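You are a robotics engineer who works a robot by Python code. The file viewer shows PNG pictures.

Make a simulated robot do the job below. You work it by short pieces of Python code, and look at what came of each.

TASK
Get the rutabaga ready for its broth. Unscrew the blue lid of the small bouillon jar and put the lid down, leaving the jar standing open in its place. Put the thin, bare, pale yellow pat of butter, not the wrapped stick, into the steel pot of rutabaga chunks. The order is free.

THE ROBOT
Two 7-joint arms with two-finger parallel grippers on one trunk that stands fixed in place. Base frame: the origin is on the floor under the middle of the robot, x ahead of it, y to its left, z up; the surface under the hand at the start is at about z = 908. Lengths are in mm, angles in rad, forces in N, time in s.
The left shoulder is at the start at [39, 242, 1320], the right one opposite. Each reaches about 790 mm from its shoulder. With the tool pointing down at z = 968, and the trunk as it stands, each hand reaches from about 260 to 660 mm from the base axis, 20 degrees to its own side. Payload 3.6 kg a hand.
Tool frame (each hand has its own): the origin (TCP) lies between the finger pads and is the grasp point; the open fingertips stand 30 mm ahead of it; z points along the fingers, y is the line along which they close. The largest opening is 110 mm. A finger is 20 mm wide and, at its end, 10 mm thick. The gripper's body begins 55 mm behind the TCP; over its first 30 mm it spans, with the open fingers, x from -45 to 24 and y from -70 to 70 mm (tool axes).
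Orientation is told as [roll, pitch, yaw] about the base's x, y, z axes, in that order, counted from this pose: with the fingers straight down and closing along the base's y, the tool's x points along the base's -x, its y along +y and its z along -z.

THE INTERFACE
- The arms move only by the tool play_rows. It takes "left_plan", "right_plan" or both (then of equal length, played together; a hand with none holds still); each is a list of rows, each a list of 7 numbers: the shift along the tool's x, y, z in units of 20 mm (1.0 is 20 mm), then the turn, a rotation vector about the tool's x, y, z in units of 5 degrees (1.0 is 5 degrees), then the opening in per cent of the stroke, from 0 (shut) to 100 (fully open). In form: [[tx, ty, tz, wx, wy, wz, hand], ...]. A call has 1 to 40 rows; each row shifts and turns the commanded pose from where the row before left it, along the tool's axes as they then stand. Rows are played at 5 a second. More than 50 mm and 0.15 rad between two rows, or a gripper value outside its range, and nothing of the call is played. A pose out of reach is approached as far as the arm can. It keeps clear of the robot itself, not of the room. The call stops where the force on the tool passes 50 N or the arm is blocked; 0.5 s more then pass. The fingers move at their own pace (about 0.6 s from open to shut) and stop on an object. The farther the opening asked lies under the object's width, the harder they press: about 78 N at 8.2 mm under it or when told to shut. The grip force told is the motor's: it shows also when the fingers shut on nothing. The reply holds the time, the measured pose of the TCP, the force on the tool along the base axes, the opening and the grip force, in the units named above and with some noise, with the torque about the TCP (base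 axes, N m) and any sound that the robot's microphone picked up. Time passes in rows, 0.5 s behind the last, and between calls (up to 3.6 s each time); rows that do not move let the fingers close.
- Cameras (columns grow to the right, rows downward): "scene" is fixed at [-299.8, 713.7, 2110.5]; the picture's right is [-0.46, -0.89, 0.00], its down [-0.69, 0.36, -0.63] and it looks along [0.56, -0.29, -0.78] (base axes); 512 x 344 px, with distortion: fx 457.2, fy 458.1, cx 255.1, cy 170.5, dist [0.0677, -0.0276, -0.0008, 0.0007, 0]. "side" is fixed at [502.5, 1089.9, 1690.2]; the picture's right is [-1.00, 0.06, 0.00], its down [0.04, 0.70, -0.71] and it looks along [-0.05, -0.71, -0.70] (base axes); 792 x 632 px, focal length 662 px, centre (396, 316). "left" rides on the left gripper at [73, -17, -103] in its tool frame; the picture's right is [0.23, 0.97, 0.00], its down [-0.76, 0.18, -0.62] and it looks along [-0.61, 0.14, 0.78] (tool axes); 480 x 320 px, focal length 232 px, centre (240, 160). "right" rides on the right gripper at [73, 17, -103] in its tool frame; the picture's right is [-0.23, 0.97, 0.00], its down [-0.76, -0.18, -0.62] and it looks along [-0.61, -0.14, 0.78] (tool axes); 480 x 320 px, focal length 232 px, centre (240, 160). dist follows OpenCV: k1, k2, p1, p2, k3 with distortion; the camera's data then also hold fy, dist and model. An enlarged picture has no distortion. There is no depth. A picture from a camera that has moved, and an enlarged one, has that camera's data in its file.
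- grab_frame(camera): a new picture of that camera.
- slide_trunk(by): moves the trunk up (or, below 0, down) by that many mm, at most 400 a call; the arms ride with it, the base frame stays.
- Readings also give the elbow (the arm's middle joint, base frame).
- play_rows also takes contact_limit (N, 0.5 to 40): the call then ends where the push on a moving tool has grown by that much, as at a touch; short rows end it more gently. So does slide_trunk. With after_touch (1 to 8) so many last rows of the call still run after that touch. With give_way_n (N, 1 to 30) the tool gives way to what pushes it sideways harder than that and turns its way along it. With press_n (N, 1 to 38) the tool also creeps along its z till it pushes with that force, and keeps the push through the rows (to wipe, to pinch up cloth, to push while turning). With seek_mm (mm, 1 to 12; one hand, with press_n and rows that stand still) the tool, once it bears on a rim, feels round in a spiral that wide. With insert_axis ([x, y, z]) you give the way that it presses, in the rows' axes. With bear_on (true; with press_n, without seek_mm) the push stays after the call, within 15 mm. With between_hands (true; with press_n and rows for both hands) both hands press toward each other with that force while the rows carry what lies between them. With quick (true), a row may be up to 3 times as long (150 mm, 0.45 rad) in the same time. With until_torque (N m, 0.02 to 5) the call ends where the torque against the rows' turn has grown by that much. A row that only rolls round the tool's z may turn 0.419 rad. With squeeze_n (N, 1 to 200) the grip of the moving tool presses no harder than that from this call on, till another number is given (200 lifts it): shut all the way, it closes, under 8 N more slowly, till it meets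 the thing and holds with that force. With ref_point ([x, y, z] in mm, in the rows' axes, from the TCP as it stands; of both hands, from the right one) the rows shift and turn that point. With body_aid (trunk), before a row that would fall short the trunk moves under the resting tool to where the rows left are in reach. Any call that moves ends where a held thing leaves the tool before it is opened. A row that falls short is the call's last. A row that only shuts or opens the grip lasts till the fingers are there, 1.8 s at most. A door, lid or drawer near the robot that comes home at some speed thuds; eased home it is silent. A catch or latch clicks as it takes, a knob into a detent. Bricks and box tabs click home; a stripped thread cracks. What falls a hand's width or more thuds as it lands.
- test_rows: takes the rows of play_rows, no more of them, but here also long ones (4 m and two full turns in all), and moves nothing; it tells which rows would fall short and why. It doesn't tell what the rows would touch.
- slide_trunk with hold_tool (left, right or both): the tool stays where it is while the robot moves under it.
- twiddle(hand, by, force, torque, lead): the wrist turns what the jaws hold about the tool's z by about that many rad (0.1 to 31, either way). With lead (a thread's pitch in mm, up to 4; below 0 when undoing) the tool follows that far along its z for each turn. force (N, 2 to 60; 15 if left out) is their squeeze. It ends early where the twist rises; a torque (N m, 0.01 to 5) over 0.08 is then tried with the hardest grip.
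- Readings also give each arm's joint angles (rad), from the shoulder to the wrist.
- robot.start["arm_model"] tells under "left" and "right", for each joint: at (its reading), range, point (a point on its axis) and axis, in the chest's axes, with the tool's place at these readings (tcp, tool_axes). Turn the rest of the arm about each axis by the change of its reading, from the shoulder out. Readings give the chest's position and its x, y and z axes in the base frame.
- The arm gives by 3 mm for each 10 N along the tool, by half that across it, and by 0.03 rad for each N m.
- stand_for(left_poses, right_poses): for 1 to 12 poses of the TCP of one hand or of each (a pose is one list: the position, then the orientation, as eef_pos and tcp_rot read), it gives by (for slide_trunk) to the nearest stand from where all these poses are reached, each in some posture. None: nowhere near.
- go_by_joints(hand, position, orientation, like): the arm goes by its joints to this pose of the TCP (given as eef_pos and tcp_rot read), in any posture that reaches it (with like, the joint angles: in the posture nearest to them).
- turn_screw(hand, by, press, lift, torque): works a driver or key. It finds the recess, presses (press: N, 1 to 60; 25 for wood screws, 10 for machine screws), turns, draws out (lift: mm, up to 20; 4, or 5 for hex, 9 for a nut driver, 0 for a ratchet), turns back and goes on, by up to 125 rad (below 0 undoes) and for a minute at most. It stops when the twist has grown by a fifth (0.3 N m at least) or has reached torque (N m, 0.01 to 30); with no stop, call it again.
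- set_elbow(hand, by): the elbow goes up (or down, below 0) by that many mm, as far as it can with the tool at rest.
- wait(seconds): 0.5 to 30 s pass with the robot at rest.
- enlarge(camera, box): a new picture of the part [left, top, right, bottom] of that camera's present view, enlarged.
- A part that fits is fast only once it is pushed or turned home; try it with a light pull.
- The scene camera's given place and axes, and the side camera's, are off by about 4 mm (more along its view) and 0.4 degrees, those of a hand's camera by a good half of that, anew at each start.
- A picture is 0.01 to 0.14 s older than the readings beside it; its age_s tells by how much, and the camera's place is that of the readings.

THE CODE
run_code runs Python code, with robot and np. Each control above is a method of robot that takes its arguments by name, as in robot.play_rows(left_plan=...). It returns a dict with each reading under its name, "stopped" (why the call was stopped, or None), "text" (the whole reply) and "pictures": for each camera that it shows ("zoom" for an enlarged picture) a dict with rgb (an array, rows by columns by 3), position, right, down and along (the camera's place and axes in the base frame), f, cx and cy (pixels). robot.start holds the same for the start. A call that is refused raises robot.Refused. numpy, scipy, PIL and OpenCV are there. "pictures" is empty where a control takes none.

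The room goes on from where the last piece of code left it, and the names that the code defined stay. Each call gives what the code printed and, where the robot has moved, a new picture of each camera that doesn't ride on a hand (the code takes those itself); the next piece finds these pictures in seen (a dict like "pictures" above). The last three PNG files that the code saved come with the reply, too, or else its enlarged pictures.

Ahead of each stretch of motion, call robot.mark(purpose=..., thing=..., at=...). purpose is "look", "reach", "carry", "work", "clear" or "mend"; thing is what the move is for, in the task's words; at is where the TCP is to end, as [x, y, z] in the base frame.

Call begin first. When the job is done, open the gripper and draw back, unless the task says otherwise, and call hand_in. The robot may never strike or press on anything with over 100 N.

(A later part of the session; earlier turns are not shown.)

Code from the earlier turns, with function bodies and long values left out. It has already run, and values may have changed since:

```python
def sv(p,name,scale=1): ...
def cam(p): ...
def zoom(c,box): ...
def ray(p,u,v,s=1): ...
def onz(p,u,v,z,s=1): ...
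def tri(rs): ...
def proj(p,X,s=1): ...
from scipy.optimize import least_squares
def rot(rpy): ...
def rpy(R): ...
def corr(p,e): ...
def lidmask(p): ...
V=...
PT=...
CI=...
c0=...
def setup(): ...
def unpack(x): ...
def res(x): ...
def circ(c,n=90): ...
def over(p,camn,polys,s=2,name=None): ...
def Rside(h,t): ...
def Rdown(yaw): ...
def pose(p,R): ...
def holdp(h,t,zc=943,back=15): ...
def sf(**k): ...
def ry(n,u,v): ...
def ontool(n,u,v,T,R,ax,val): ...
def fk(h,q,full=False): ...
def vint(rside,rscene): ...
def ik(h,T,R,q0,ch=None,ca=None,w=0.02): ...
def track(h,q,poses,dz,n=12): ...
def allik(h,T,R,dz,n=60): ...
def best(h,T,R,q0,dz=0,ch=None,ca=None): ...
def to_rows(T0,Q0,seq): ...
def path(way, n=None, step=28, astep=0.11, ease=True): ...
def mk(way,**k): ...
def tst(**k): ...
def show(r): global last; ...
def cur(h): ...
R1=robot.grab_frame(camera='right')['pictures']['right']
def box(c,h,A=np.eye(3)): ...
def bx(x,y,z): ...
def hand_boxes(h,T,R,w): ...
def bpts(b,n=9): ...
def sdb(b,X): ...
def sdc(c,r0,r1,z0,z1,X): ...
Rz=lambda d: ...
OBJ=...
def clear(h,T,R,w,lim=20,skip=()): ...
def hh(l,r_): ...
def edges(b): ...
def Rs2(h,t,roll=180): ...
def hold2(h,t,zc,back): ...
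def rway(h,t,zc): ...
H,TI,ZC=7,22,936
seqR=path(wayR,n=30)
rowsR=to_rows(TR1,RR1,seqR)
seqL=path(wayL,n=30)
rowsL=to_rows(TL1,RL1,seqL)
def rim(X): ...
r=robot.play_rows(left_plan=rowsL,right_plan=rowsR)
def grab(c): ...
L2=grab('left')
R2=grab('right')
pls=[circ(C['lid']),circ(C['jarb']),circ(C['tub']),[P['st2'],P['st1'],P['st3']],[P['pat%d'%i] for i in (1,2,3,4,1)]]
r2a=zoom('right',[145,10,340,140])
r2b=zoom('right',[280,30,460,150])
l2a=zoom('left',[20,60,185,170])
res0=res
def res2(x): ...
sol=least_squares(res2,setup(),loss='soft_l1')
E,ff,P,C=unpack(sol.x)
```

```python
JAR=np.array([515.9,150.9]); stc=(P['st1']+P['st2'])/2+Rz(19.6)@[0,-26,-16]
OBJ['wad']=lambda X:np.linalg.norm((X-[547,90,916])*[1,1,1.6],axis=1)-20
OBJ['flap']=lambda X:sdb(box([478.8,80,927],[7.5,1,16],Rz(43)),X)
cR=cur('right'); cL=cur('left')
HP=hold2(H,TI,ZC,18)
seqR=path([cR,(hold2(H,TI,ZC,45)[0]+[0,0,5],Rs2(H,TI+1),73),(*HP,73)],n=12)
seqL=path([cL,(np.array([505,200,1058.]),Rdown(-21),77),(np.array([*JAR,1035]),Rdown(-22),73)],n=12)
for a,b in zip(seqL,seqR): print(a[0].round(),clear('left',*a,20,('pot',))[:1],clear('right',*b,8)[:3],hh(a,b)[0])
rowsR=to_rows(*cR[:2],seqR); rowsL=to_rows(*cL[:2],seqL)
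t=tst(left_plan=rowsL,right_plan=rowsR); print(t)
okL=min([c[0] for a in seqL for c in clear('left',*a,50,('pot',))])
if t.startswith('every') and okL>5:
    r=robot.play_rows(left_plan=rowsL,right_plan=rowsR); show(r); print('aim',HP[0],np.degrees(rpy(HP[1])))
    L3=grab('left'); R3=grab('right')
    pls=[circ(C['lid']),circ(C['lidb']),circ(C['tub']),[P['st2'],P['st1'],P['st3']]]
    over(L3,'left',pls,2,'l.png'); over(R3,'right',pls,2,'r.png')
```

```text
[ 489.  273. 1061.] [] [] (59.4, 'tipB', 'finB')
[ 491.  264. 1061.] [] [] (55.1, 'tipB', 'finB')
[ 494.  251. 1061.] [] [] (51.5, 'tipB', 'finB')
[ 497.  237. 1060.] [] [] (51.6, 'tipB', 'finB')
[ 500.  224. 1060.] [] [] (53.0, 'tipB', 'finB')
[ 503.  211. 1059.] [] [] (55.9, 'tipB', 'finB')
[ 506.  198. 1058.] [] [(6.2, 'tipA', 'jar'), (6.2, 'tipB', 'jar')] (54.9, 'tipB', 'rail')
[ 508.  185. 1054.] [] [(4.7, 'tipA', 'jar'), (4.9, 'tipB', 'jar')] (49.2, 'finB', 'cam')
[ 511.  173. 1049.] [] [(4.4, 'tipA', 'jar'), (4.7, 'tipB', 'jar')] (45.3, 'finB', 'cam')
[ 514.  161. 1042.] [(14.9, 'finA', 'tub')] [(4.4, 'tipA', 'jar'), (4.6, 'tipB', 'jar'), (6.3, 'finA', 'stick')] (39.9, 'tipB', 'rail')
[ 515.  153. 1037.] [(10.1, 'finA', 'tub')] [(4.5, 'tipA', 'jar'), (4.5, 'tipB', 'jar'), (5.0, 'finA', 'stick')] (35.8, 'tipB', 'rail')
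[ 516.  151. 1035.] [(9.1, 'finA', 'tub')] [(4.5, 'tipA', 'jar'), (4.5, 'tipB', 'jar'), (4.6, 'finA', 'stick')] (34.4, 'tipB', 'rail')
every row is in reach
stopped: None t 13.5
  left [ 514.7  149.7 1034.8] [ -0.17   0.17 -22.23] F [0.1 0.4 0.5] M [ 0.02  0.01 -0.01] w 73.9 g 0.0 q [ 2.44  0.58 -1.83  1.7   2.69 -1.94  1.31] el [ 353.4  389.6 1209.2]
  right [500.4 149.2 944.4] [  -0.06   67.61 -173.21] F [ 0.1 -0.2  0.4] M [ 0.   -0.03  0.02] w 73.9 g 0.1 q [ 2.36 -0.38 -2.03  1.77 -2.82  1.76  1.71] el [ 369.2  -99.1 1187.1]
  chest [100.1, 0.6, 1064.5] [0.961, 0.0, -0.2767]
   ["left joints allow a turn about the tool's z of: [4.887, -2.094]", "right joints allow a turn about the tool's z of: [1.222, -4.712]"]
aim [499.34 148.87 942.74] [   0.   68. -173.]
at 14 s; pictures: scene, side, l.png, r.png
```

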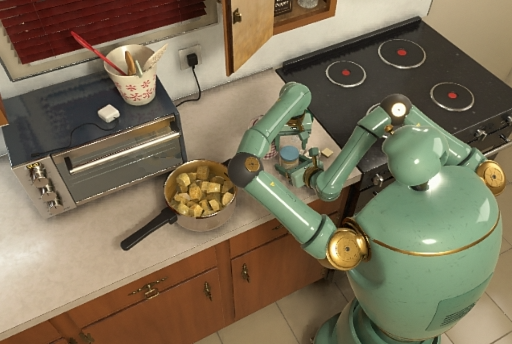

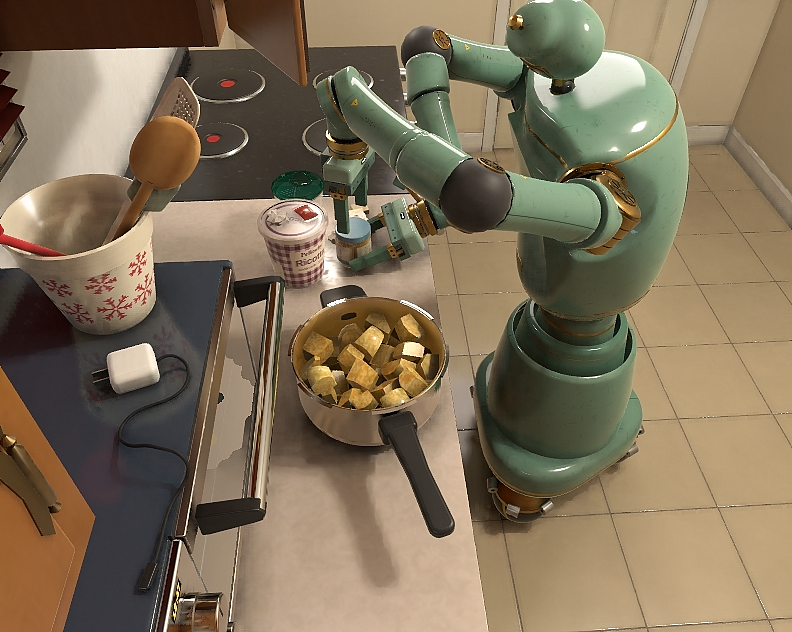

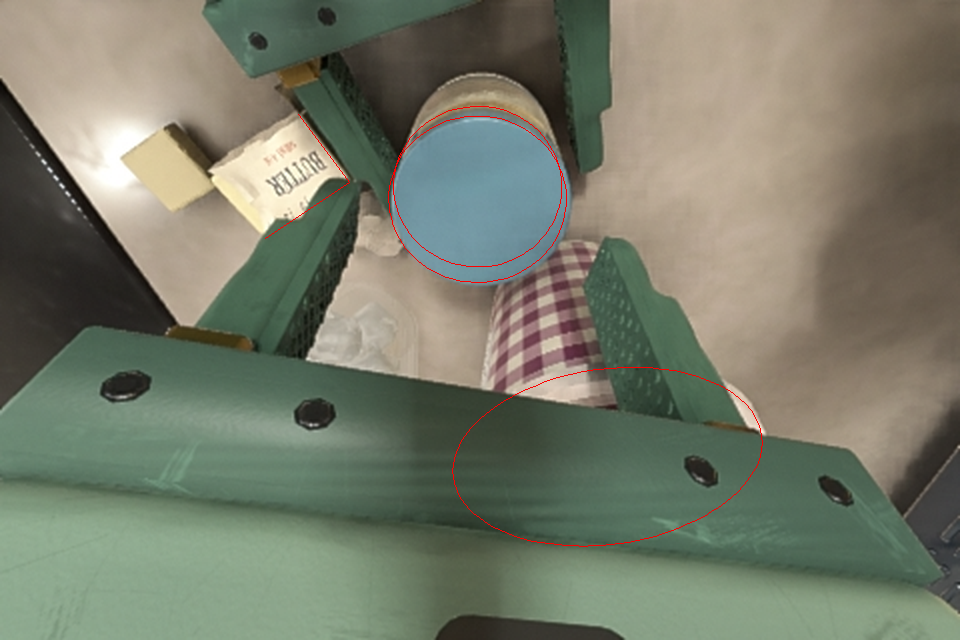

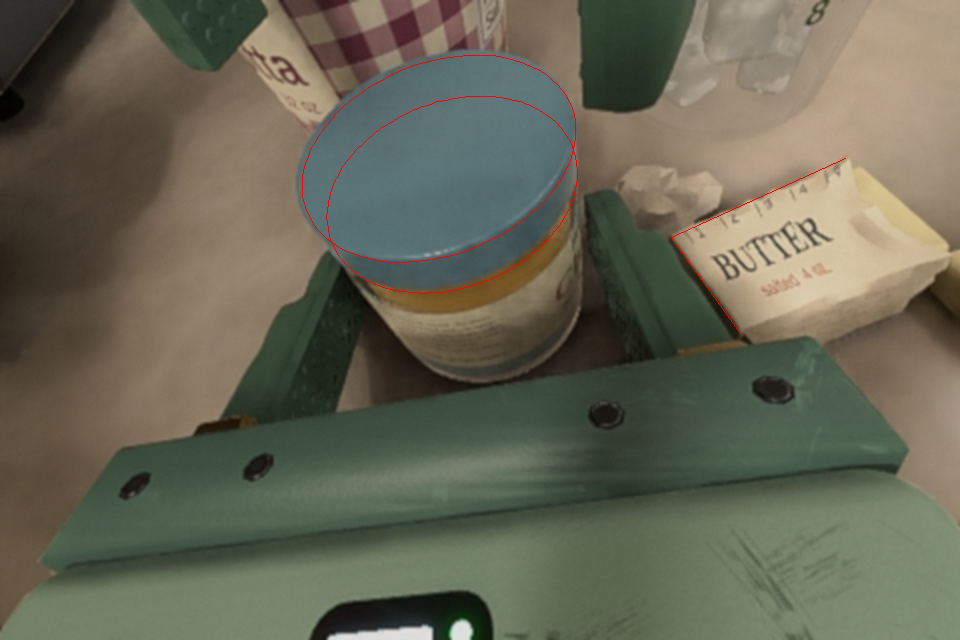

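```python
rr=robot.enlarge(camera='left',box=[150,30,330,150]); l3a=rr['pictures']['zoom']; print({k:rr[k] for k in rr if 'eef' in k or 'rot' in k})
r3a=zoom('right',[70,0,370,200]); s3a=zoom('side',[300,170,430,274])
cL=cur('left'); cR=cur('right')
BL=hand_boxes('left',*cL); BR=hand_boxes('right',*cR)
pls=[circ(C['lid']),circ(C['lidb'])]+[edges(B_[k]) for B_ in (BL,BR) for k in('tipA','tipB')]
over(l3a,'left',pls,2,'a.png'); over(r3a,'right',pls,2,'b.png'); over(s3a,'side',pls,1.3,'c.png')
c=lidmask(l3a); Wn=corr(l3a,E['left']); cc=c[c[:,1]>c[:,1].mean()+8]
def f(x): return [np.linalg.norm(onz(Wn,u,v,x[2])[:2]-x[:2])-31.35 for u,v in cc]
print('free',least_squares(f,[516,151,982]).x,'fixed z',least_squares(lambda x:f([*x,982.5]),[516,151]).x)
CH2=np.array(last['chest position']); CA2=np.array(last['chest axes']).T
for h in('left','right'): print(CH2+CA2@fk(h,last[h+'_joint angles'])[0])
```

```text
{}
free [516.3  151.78 984.26] fixed z [517.57 151.58]
[ 515.18  149.73 1034.82]
[499.41 149.96 942.68]
at 14 s; pictures: a.png, b.png, c.png
```

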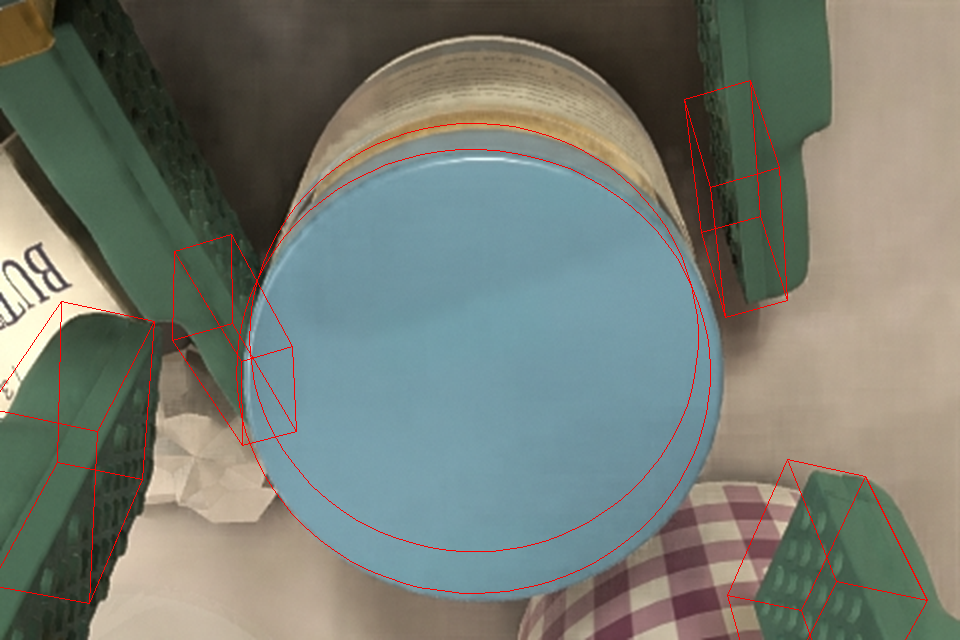

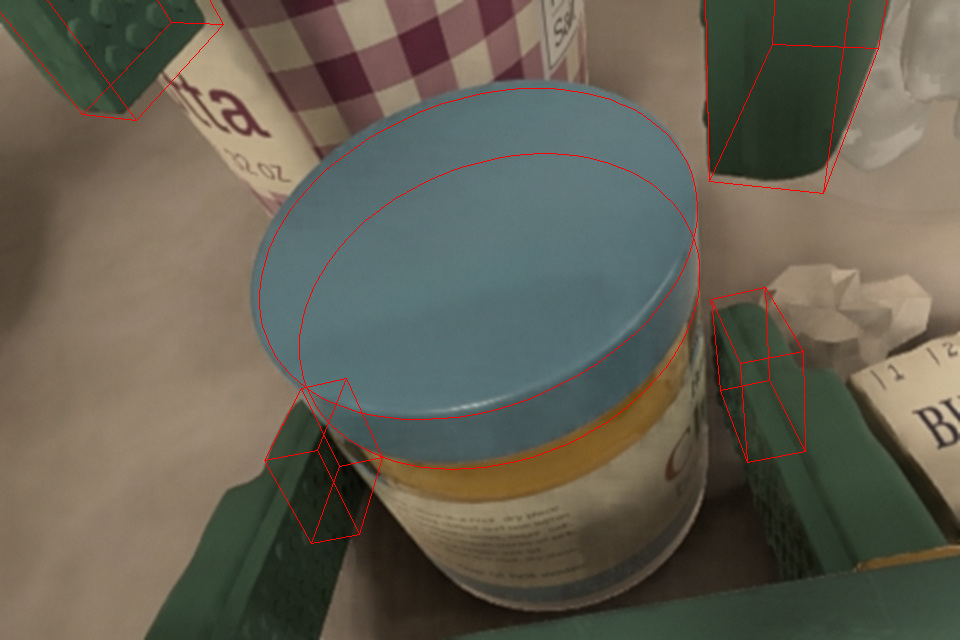

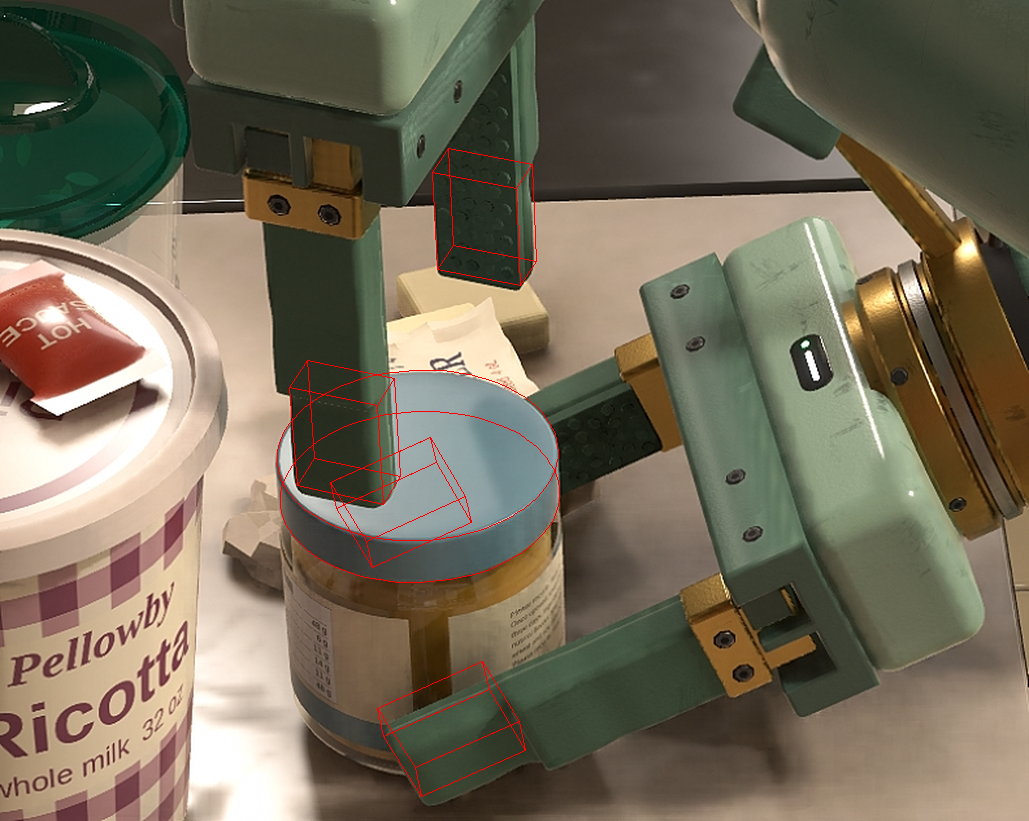

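```python
JAR=np.array([516.4,151.7])
T0=np.array([515.2,149.8,1034.6]); Q0=Rdown(-22.1)
seqL=path([(T0,Q0,73),(np.array([*JAR,1020]),Q0,73),(np.array([*JAR,1001.5]),Q0,73)],n=5)
rowsL=to_rows(T0,Q0,seqL)+[[0]*6+[73/1.1]]+[[0]*6+[0]]*3
rowsR=[[0]*6+[60],[0]*6+[55]]+[[0]*6+[0]]*7
robot.mark(purpose='reach',thing='blue lid of the small bouillon jar',at=[516.4,151.7,1001.5])
r=robot.play_rows(left_plan=rowsL,right_plan=rowsR); show(r)
def fkb(h):
    ch=np.array(last['chest position']); ca=np.array(last['chest axes']).T; t,Q=fk(h,last[h+'_joint angles']); return ch+ca@t,ca@Q
for h in('left','right'): print(fkb(h)[0],np.degrees(rpy(fkb(h)[1])))
s4=zoom('side',[300,170,430,274]); sv(s4,'c.png',1.3); R4=grab('right'); sv(R4,'r.png',2)
```

```text
stopped: None t 15.8
  left [ 516.3  152.1 1002.7] [ -0.17   0.17 -22.23] F [-2.1  0.1  2. ] M [0.05 0.04 0.01] w 60.9 g 77.8 q [ 2.37  0.6  -1.83  1.76  2.59 -1.87  1.3 ] el [ 358.2  394.6 1188.3]
  right [500.3 149.1 944.2] [  -0.11   67.61 -173.15] F [ 0.8 -0.2  3.1] M [-0.01 -0.03 -0.01] w 60.4 g 75.2 q [ 2.36 -0.38 -2.03  1.77 -2.83  1.76  1.72] el [ 365.7 -100.8 1186.2]
  chest [99.7, 0.5, 1064.5] [0.9611, 0.0, -0.2763]
   ['left_mean force: [-1.1, -0.15, 1.07]', 'right_mean force: [0.89, -0.42, 2.45]', "left joints allow a turn about the tool's z of: [5.061, -2.269]", "right joints allow a turn about the tool's z of: [1.222, -4.712]"]
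[ 515.7   151.69 1001.2 ] [ -0.12   0.09 -22.14]
[499.9  149.93 943.33] [  -0.67   67.76 -173.78]
at 16 s; pictures: scene, side, c.png, r.png
```

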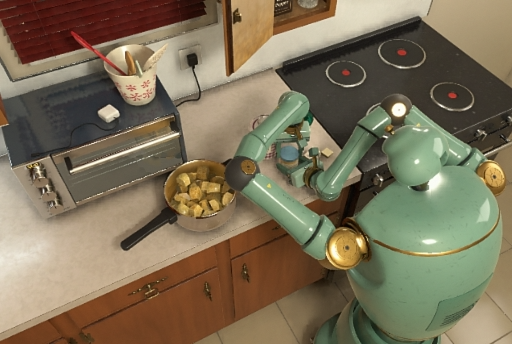

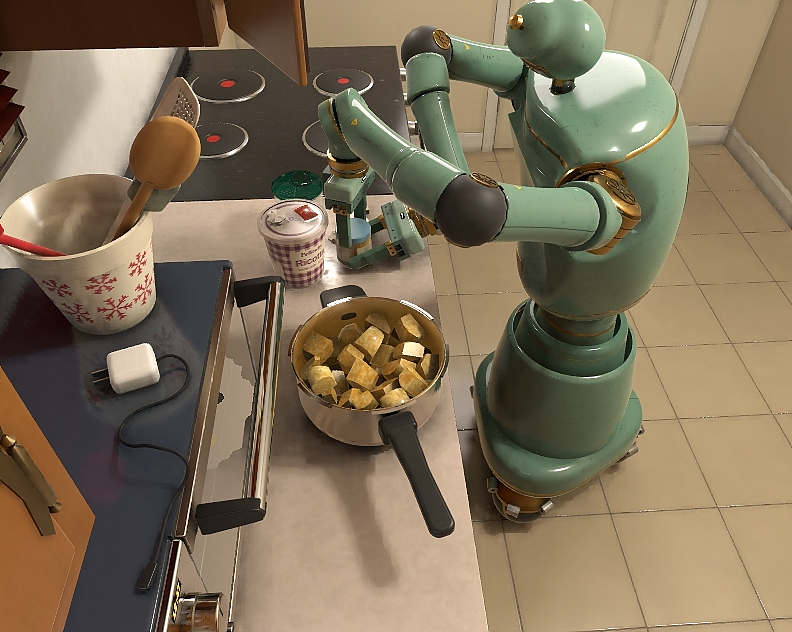

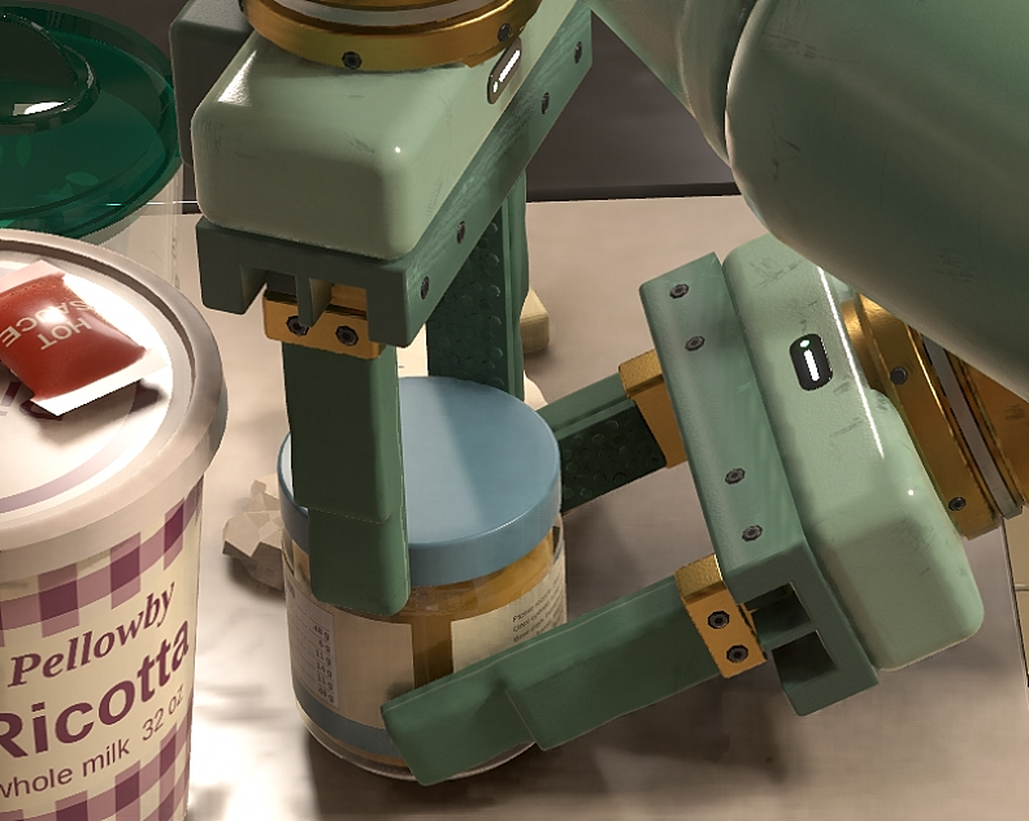

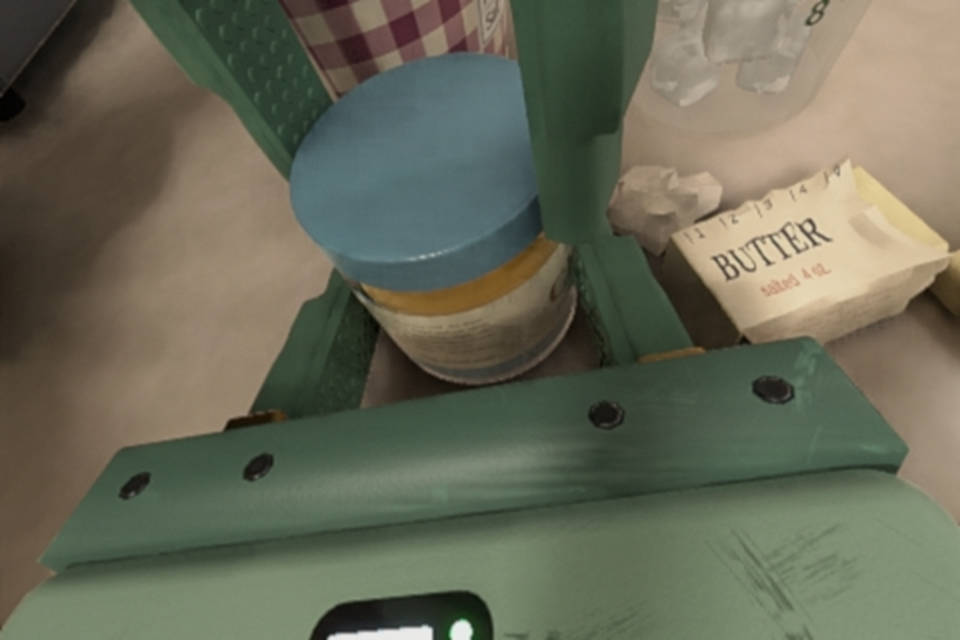

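```python
def rep():
    for h in('left','right'): print('  fk',h,fkb(h)[0],np.degrees(rpy(fkb(h)[1])))
steps=np.array([3,5,7,8,10,12,13,12,9,5.]); steps*=84/steps.sum()
rows=[[0,0,-0.8*s/84/20,0,0,-s/5,0] for s in steps]
print(tst(left_plan=rows))
robot.mark(purpose='work',thing='blue lid of the small bouillon jar',at=[516.4,151.7,1002.5])
r=robot.play_rows(left_plan=rows,until_torque=3.5); show(r); rep()
s4=zoom('side',[300,170,430,274]); sv(s4,'c.png',1.3); R5=grab('right'); sv(R5,'r.png',2)
```

```text
every row is in reach
stopped: None t 18.2
  left [ 516.6  152.1 1002.9] [-0.23  0.11 62.05] F [ 1.2 -2.9  1.6] M [ 0.08  0.   -0.05] w 60.9 g 77.6 q [ 2.6   0.52 -2.15  1.76  2.66 -1.59  2.53] el [ 337.6  377.5 1244. ]
  right [498.9 149.6 944.3] [   0.34   67.78 -172.46] F [-1.   3.2  1. ] M [-0.13 -0.12  0.11] w 60.2 g 71.5 q [ 2.36 -0.38 -2.03  1.77 -2.83  1.76  1.71] el [ 369.9 -103.  1187.6]
  chest [99.7, 0.4, 1065.0] [0.9612, -0.0001, -0.2759]
   ["left joints allow a turn about the tool's z of: [6.283, -0.698]"]
  fk left [ 515.99  152.1  1002.59] [-0.24  0.09 62.16]
  fk right [499.27 149.45 942.34] [   0.5    67.78 -172.53]
at 18 s; pictures: scene, side, c.png, r.png
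```

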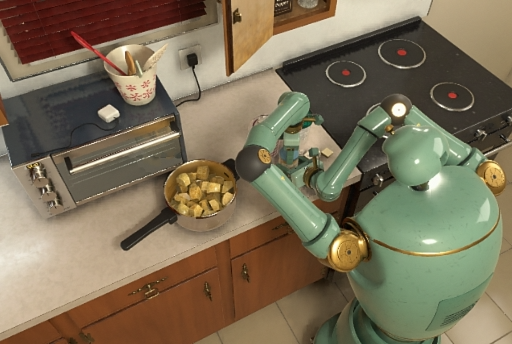

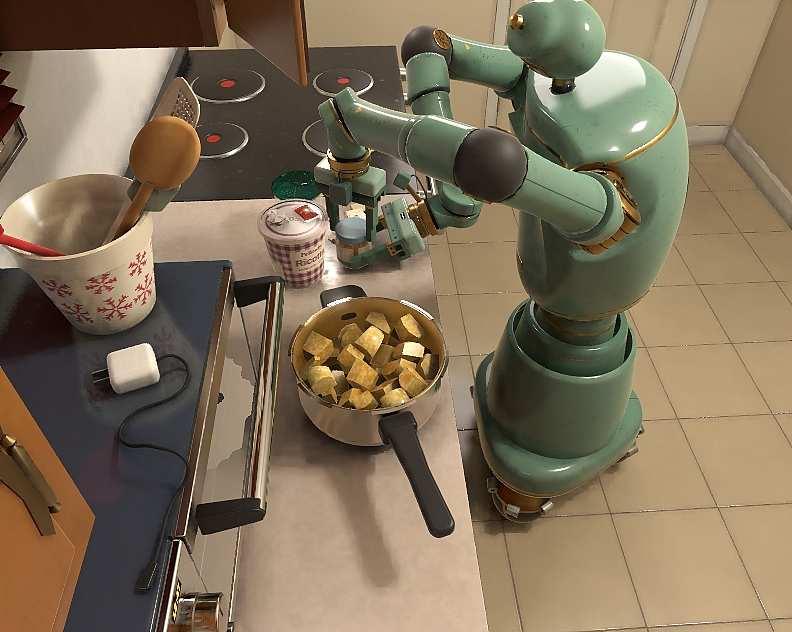

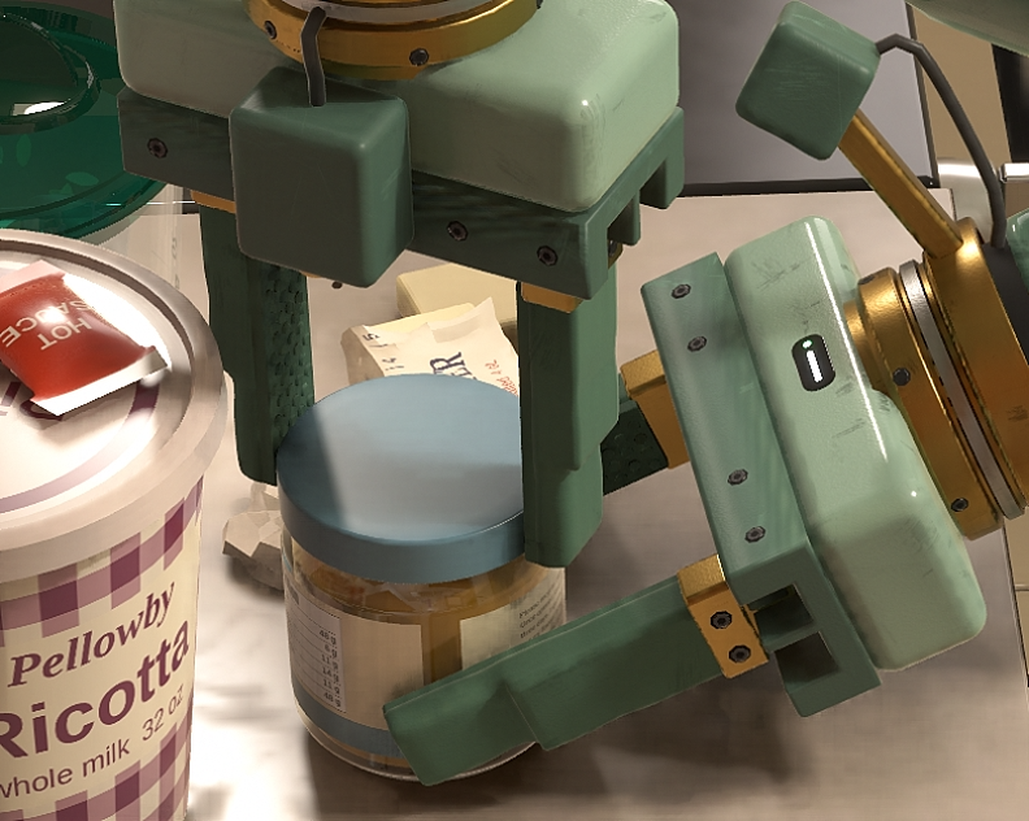

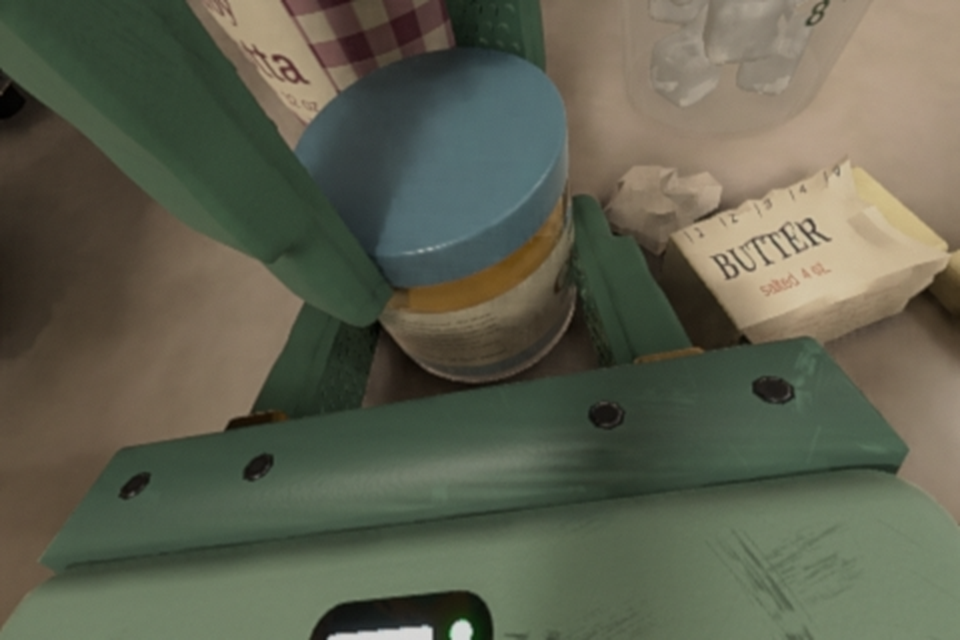

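```python
def stroke(down=0.0,pull=2.0,rise=0.8,deg=84):
    o=70/1.1
    back=np.array([8,16,19,19,15,7.]); back*=deg/back.sum()
    fw=np.array([7,13,16,16,15,11,6.]); fw*=deg/fw.sum()
    rows=[[0]*6+[o]]*2+[[0,0,down*s/deg/20,0,0,s/5,o] for s in back]+[[0]*6+[o]]+[[0]*6+[0]]*2
    rows+=[[0,0,-(rise*s/deg+(pull/2 if i>=len(fw)-2 else 0))/20,0,0,-s/5,0] for i,s in enumerate(fw)]+[[0]*7]*2
    return [[float(a) for a in r_] for r_ in rows]
rows=stroke(); t=tst(left_plan=rows); print(t)
if t.startswith('every'):
    try:
        r=robot.play_rows(left_plan=rows); show(r); rep()
        s4=zoom('side',[300,170,430,274]); sv(s4,'c.png',1.3); R6=grab('right'); sv(R6,'r.png',2)
    except robot.Refused as e: print('refused',e)
```

```text
every row is in reach
stopped: None t 22.9
  left [ 516.8  151.1 1005.5] [-0.17  0.4  62.22] F [-0.1 -5.4  0.8] M [-0.16 -0.02 -0.02] w 61.5 g 77.6 q [ 2.6   0.52 -2.15  1.75  2.67 -1.6   2.53] el [ 335.5  372.1 1245. ]
  right [499.9 149.9 943.9] [   0.34   67.78 -172.46] F [0.6 3.4 1.8] M [-0.12 -0.07  0.07] w 60.2 g 71.2 q [ 2.36 -0.38 -2.03  1.77 -2.83  1.76  1.71] el [ 369.9 -103.  1187.6]
  chest [99.8, 0.4, 1065.0] [0.9612, 0.0001, -0.276]
   ['left_mean force: [1.08, -2.71, 0.02]', 'right_mean force: [0.24, 2.45, 2.74]', "left joints allow a turn about the tool's z of: [6.283, -0.698]"]
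  fk left [ 516.17  151.64 1005.31] [-0.19  0.44 62.22]
  fk right [499.88 150.08 942.8 ] [   0.35   67.86 -172.59]
at 23 s; pictures: scene, side, c.png, r.png
```

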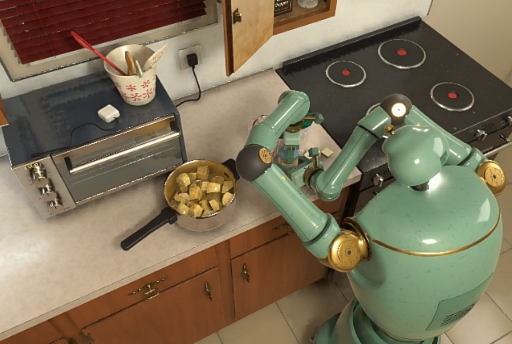

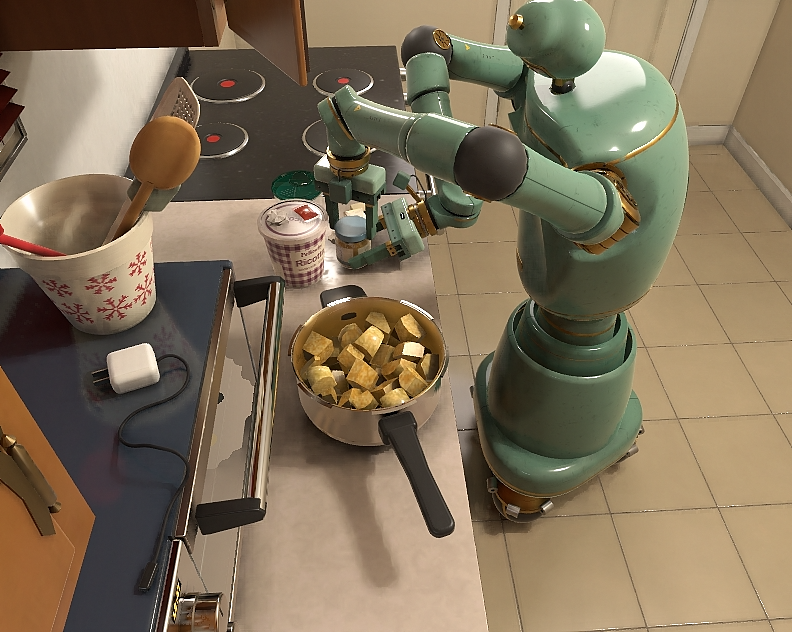

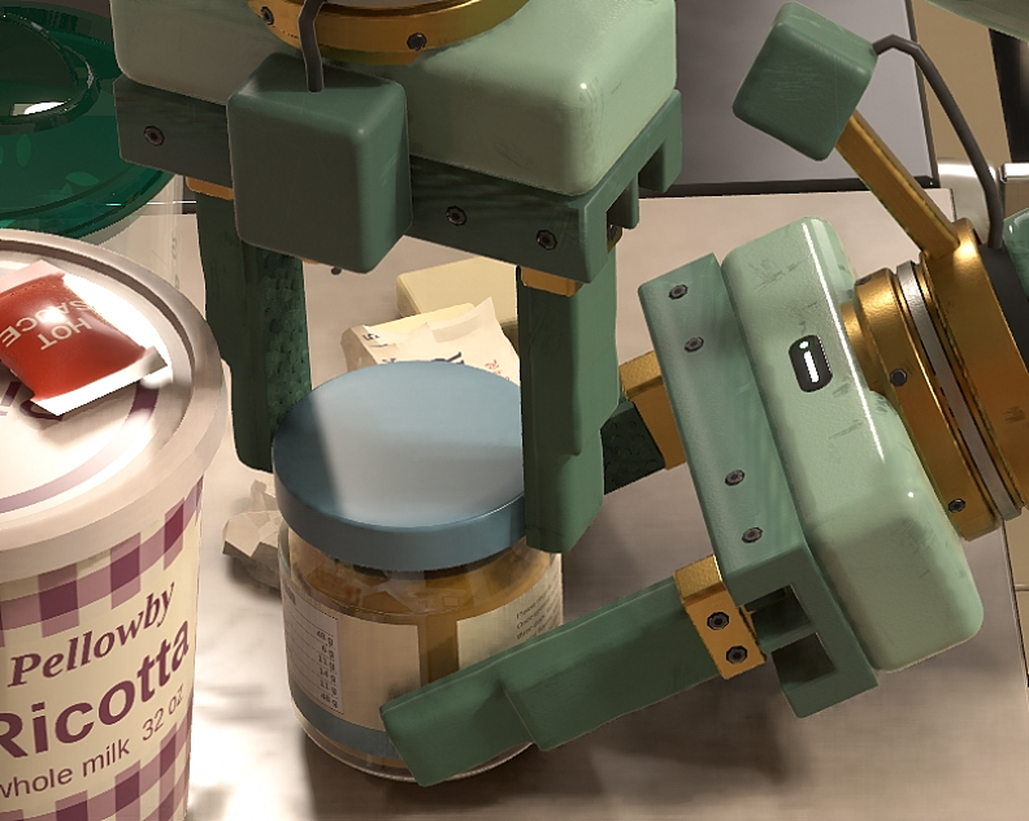

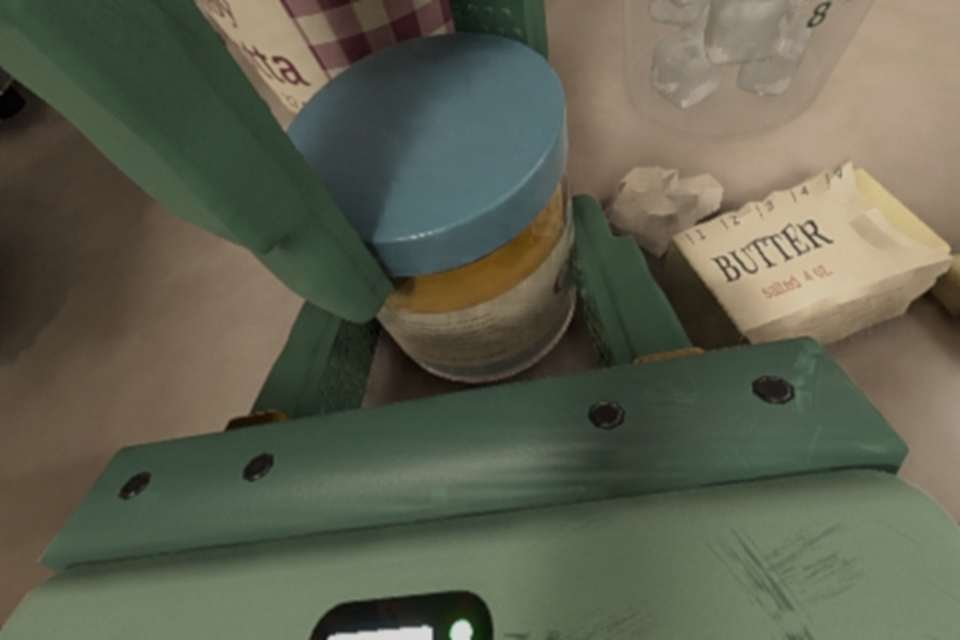

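```python
rows=[[0,0,-d/20,0,0,0,0] for d in (1,1.5,2,3,4,5,5)]
robot.mark(purpose='work',thing='blue lid of the small bouillon jar',at=[516.4,151.7,1027])
r=robot.play_rows(left_plan=rows,contact_limit=5); show(r); rep()
s4=zoom('side',[300,170,430,274]); sv(s4,'c.png',1.3); R7=grab('right'); sv(R7,'r.png',2)
```

```text
stopped: None t 24.7
  left [ 516.3  151.1 1028.7] [-0.17  0.17 61.88] F [-0.3 -0.3  0. ] M [ 0.02 -0.03 -0.02] w 63.1 g 0.1 q [ 2.59  0.53 -2.07  1.72  2.71 -1.72  2.59] el [ 337.3  377.3 1241.4]
  right [499.9 149.6 943.9] [   0.29   67.78 -172.69] F [-0.3  0.5  4.2] M [-0.05 -0.04  0.02] w 60.2 g 71.1 q [ 2.36 -0.38 -2.03  1.77 -2.83  1.76  1.71] el [ 369.9 -103.  1187.6]
  chest [99.6, 0.6, 1065.0] [0.9612, -0.0001, -0.2759]
   ["left joints allow a turn about the tool's z of: [6.283, -0.698]"]
  fk left [ 516.19  152.47 1027.54] [-0.15  0.23 61.99]
  fk right [500.4  149.2  943.09] [   0.23   67.84 -172.97]
at 25 s; pictures: scene, side, c.png, r.png
```

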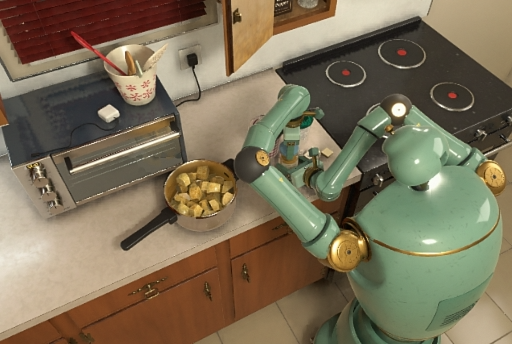

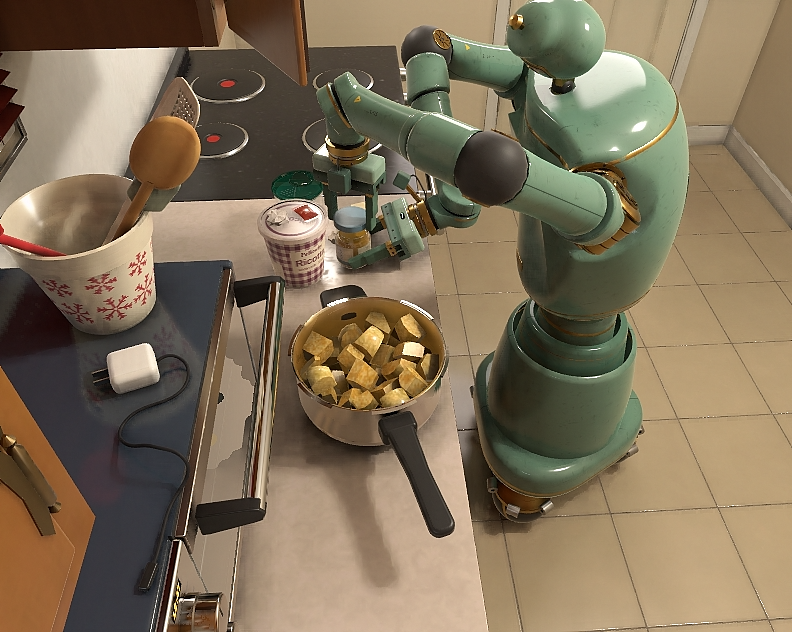

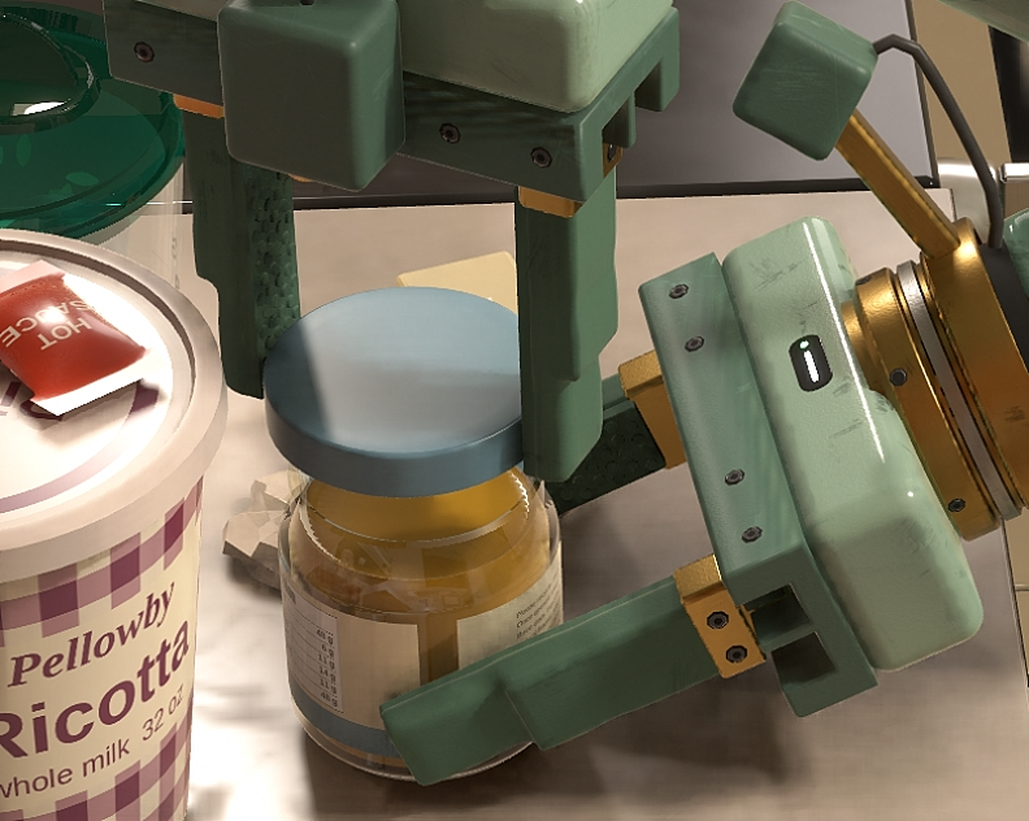

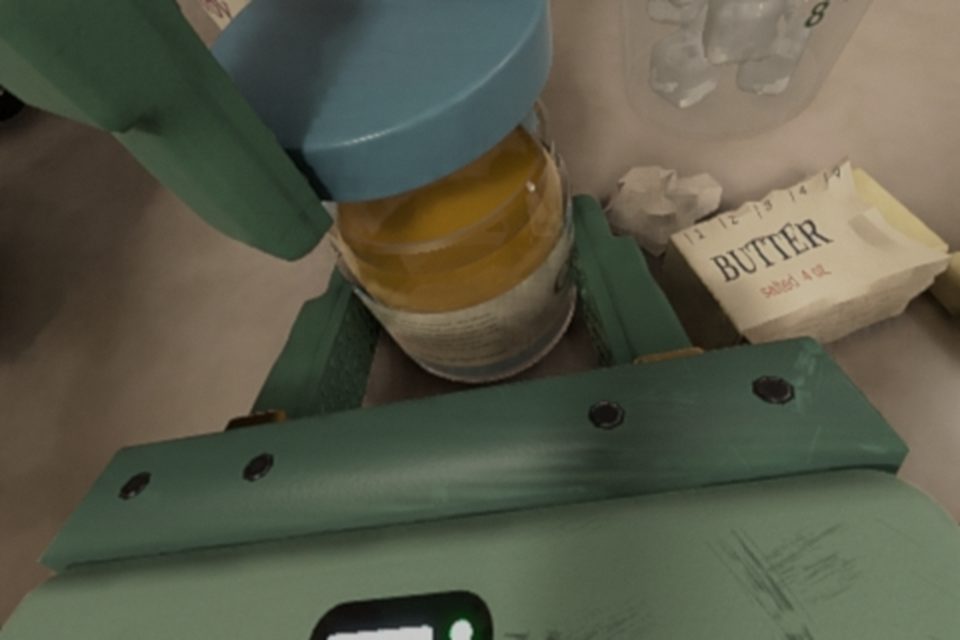

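```python
print(last['text'])
r=robot.wait(seconds=0.5); show(r)
s4=zoom('side',[300,170,430,274]); sv(s4,'c.png',1.3); L7=grab('left'); sv(L7,'l.png',2)
```

```text
t: 24.7
left_eef_pos: [516.3, 151.1, 1028.7]
left_tcp_rot: [-0.003, 0.003, 1.08]
left_ft_force: [-0.3, -0.3, 0.0]
left_ft_torque: [0.02, -0.03, -0.02]
left_width: 63.1
left_grasp_force: 0.1
left_joint angles: [2.59, 0.534, -2.068, 1.716, 2.709, -1.721, 2.587]
left_elbow: [337.3, 377.3, 1241.4]
right_eef_pos: [499.9, 149.6, 943.9]
right_tcp_rot: [0.005, 1.183, -3.014]
right_ft_force: [-0.3, 0.5, 4.2]
right_ft_torque: [-0.05, -0.04, 0.02]
right_width: 60.2
right_grasp_force: 71.1
right_joint angles: [2.36, -0.38, -2.03, 1.766, -2.826, 1.763, 1.714]
right_elbow: [369.9, -103.0, 1187.6]
left joints allow a turn about the tool's z of: [6.283, -0.698]
trunk travel left (down, up): [-179.0, 584.0]
chest position: [99.6, 0.6, 1065.0]
chest axes: [[0.9612, -0.0001, -0.2759], [0.0, 1.0, -0.0002], [0.2759, 0.0002, 0.9612]]
stopped: None t 25.2
  left [ 517.6  152.3 1027.7] [-0.11  0.29 61.88] F [-0.7 -0.4  0.3] M [-0.03 -0.01  0.  ] w 37.0 g 0.0 q [ 2.59  0.53 -2.07  1.71  2.71 -1.72  2.58] el [ 337.3  377.3 1241.4]
  right [499.9 149.6 943.9] [   0.29   67.78 -172.69] F [-1.1  1.7  3.2] M [-0.02 -0.05  0.03] w 60.2 g 72.0 q [ 2.36 -0.38 -2.03  1.77 -2.83  1.76  1.71] el [ 369.9 -103.  1187.6]
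  chest [99.7, 0.7, 1064.9] [0.9612, -0.0001, -0.2759]
   ['left_mean force: [0.0, -0.51, -0.35]', 'right_mean force: [-0.06, 1.26, 3.37]']
at 25 s; pictures: scene, side, c.png, l.png
```

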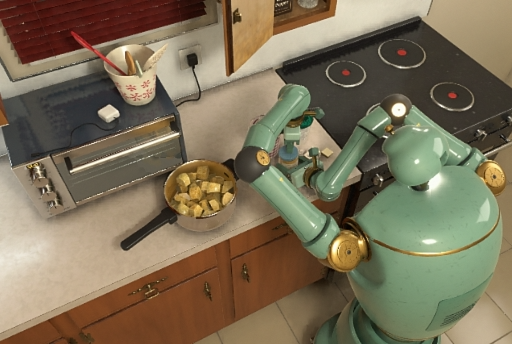

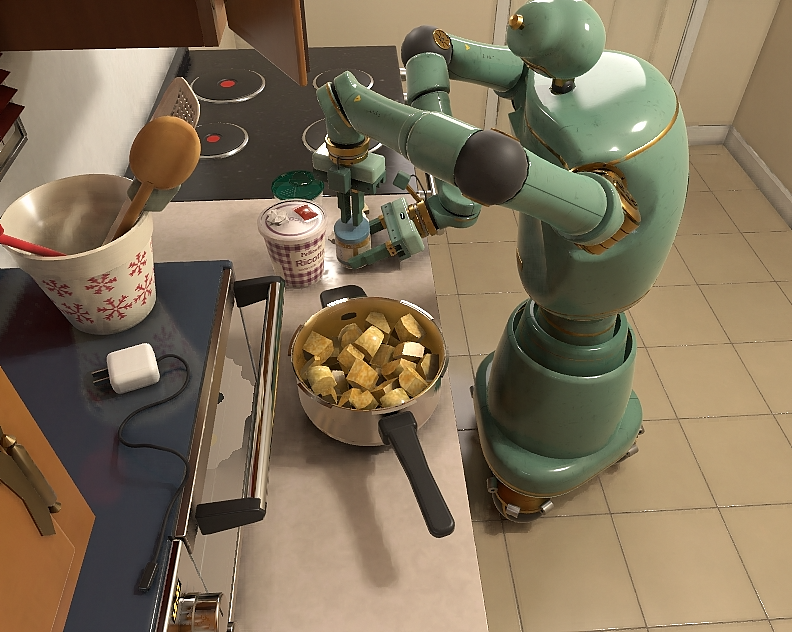

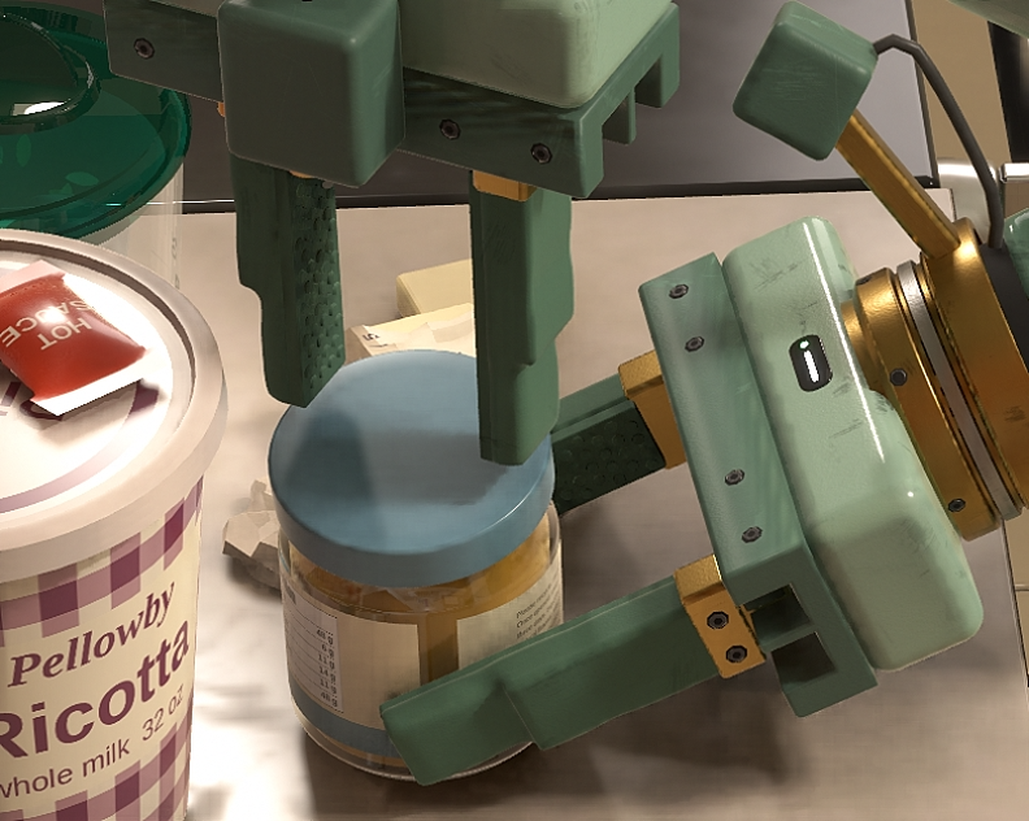

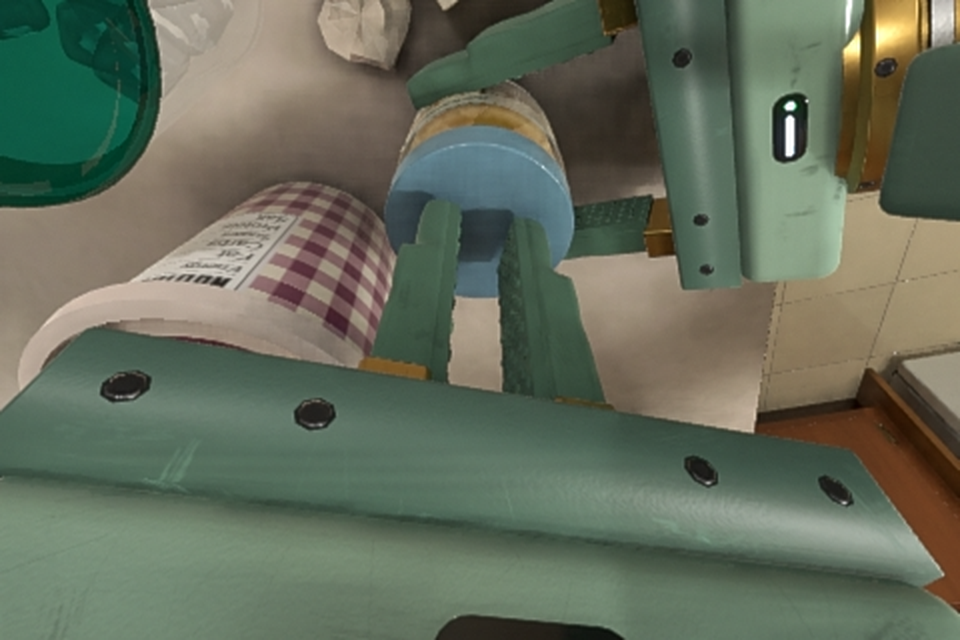

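```python
r8=zoom('right',[70,0,370,200]); s8=zoom('side',[315,195,395,259]); l8=zoom('left',[150,35,330,155])
sv(r8,'a.png',2); sv(s8,'b.png',1.2); sv(l8,'c.png',2)
```

```text
at 25 s; pictures: a.png, b.png, c.png
```

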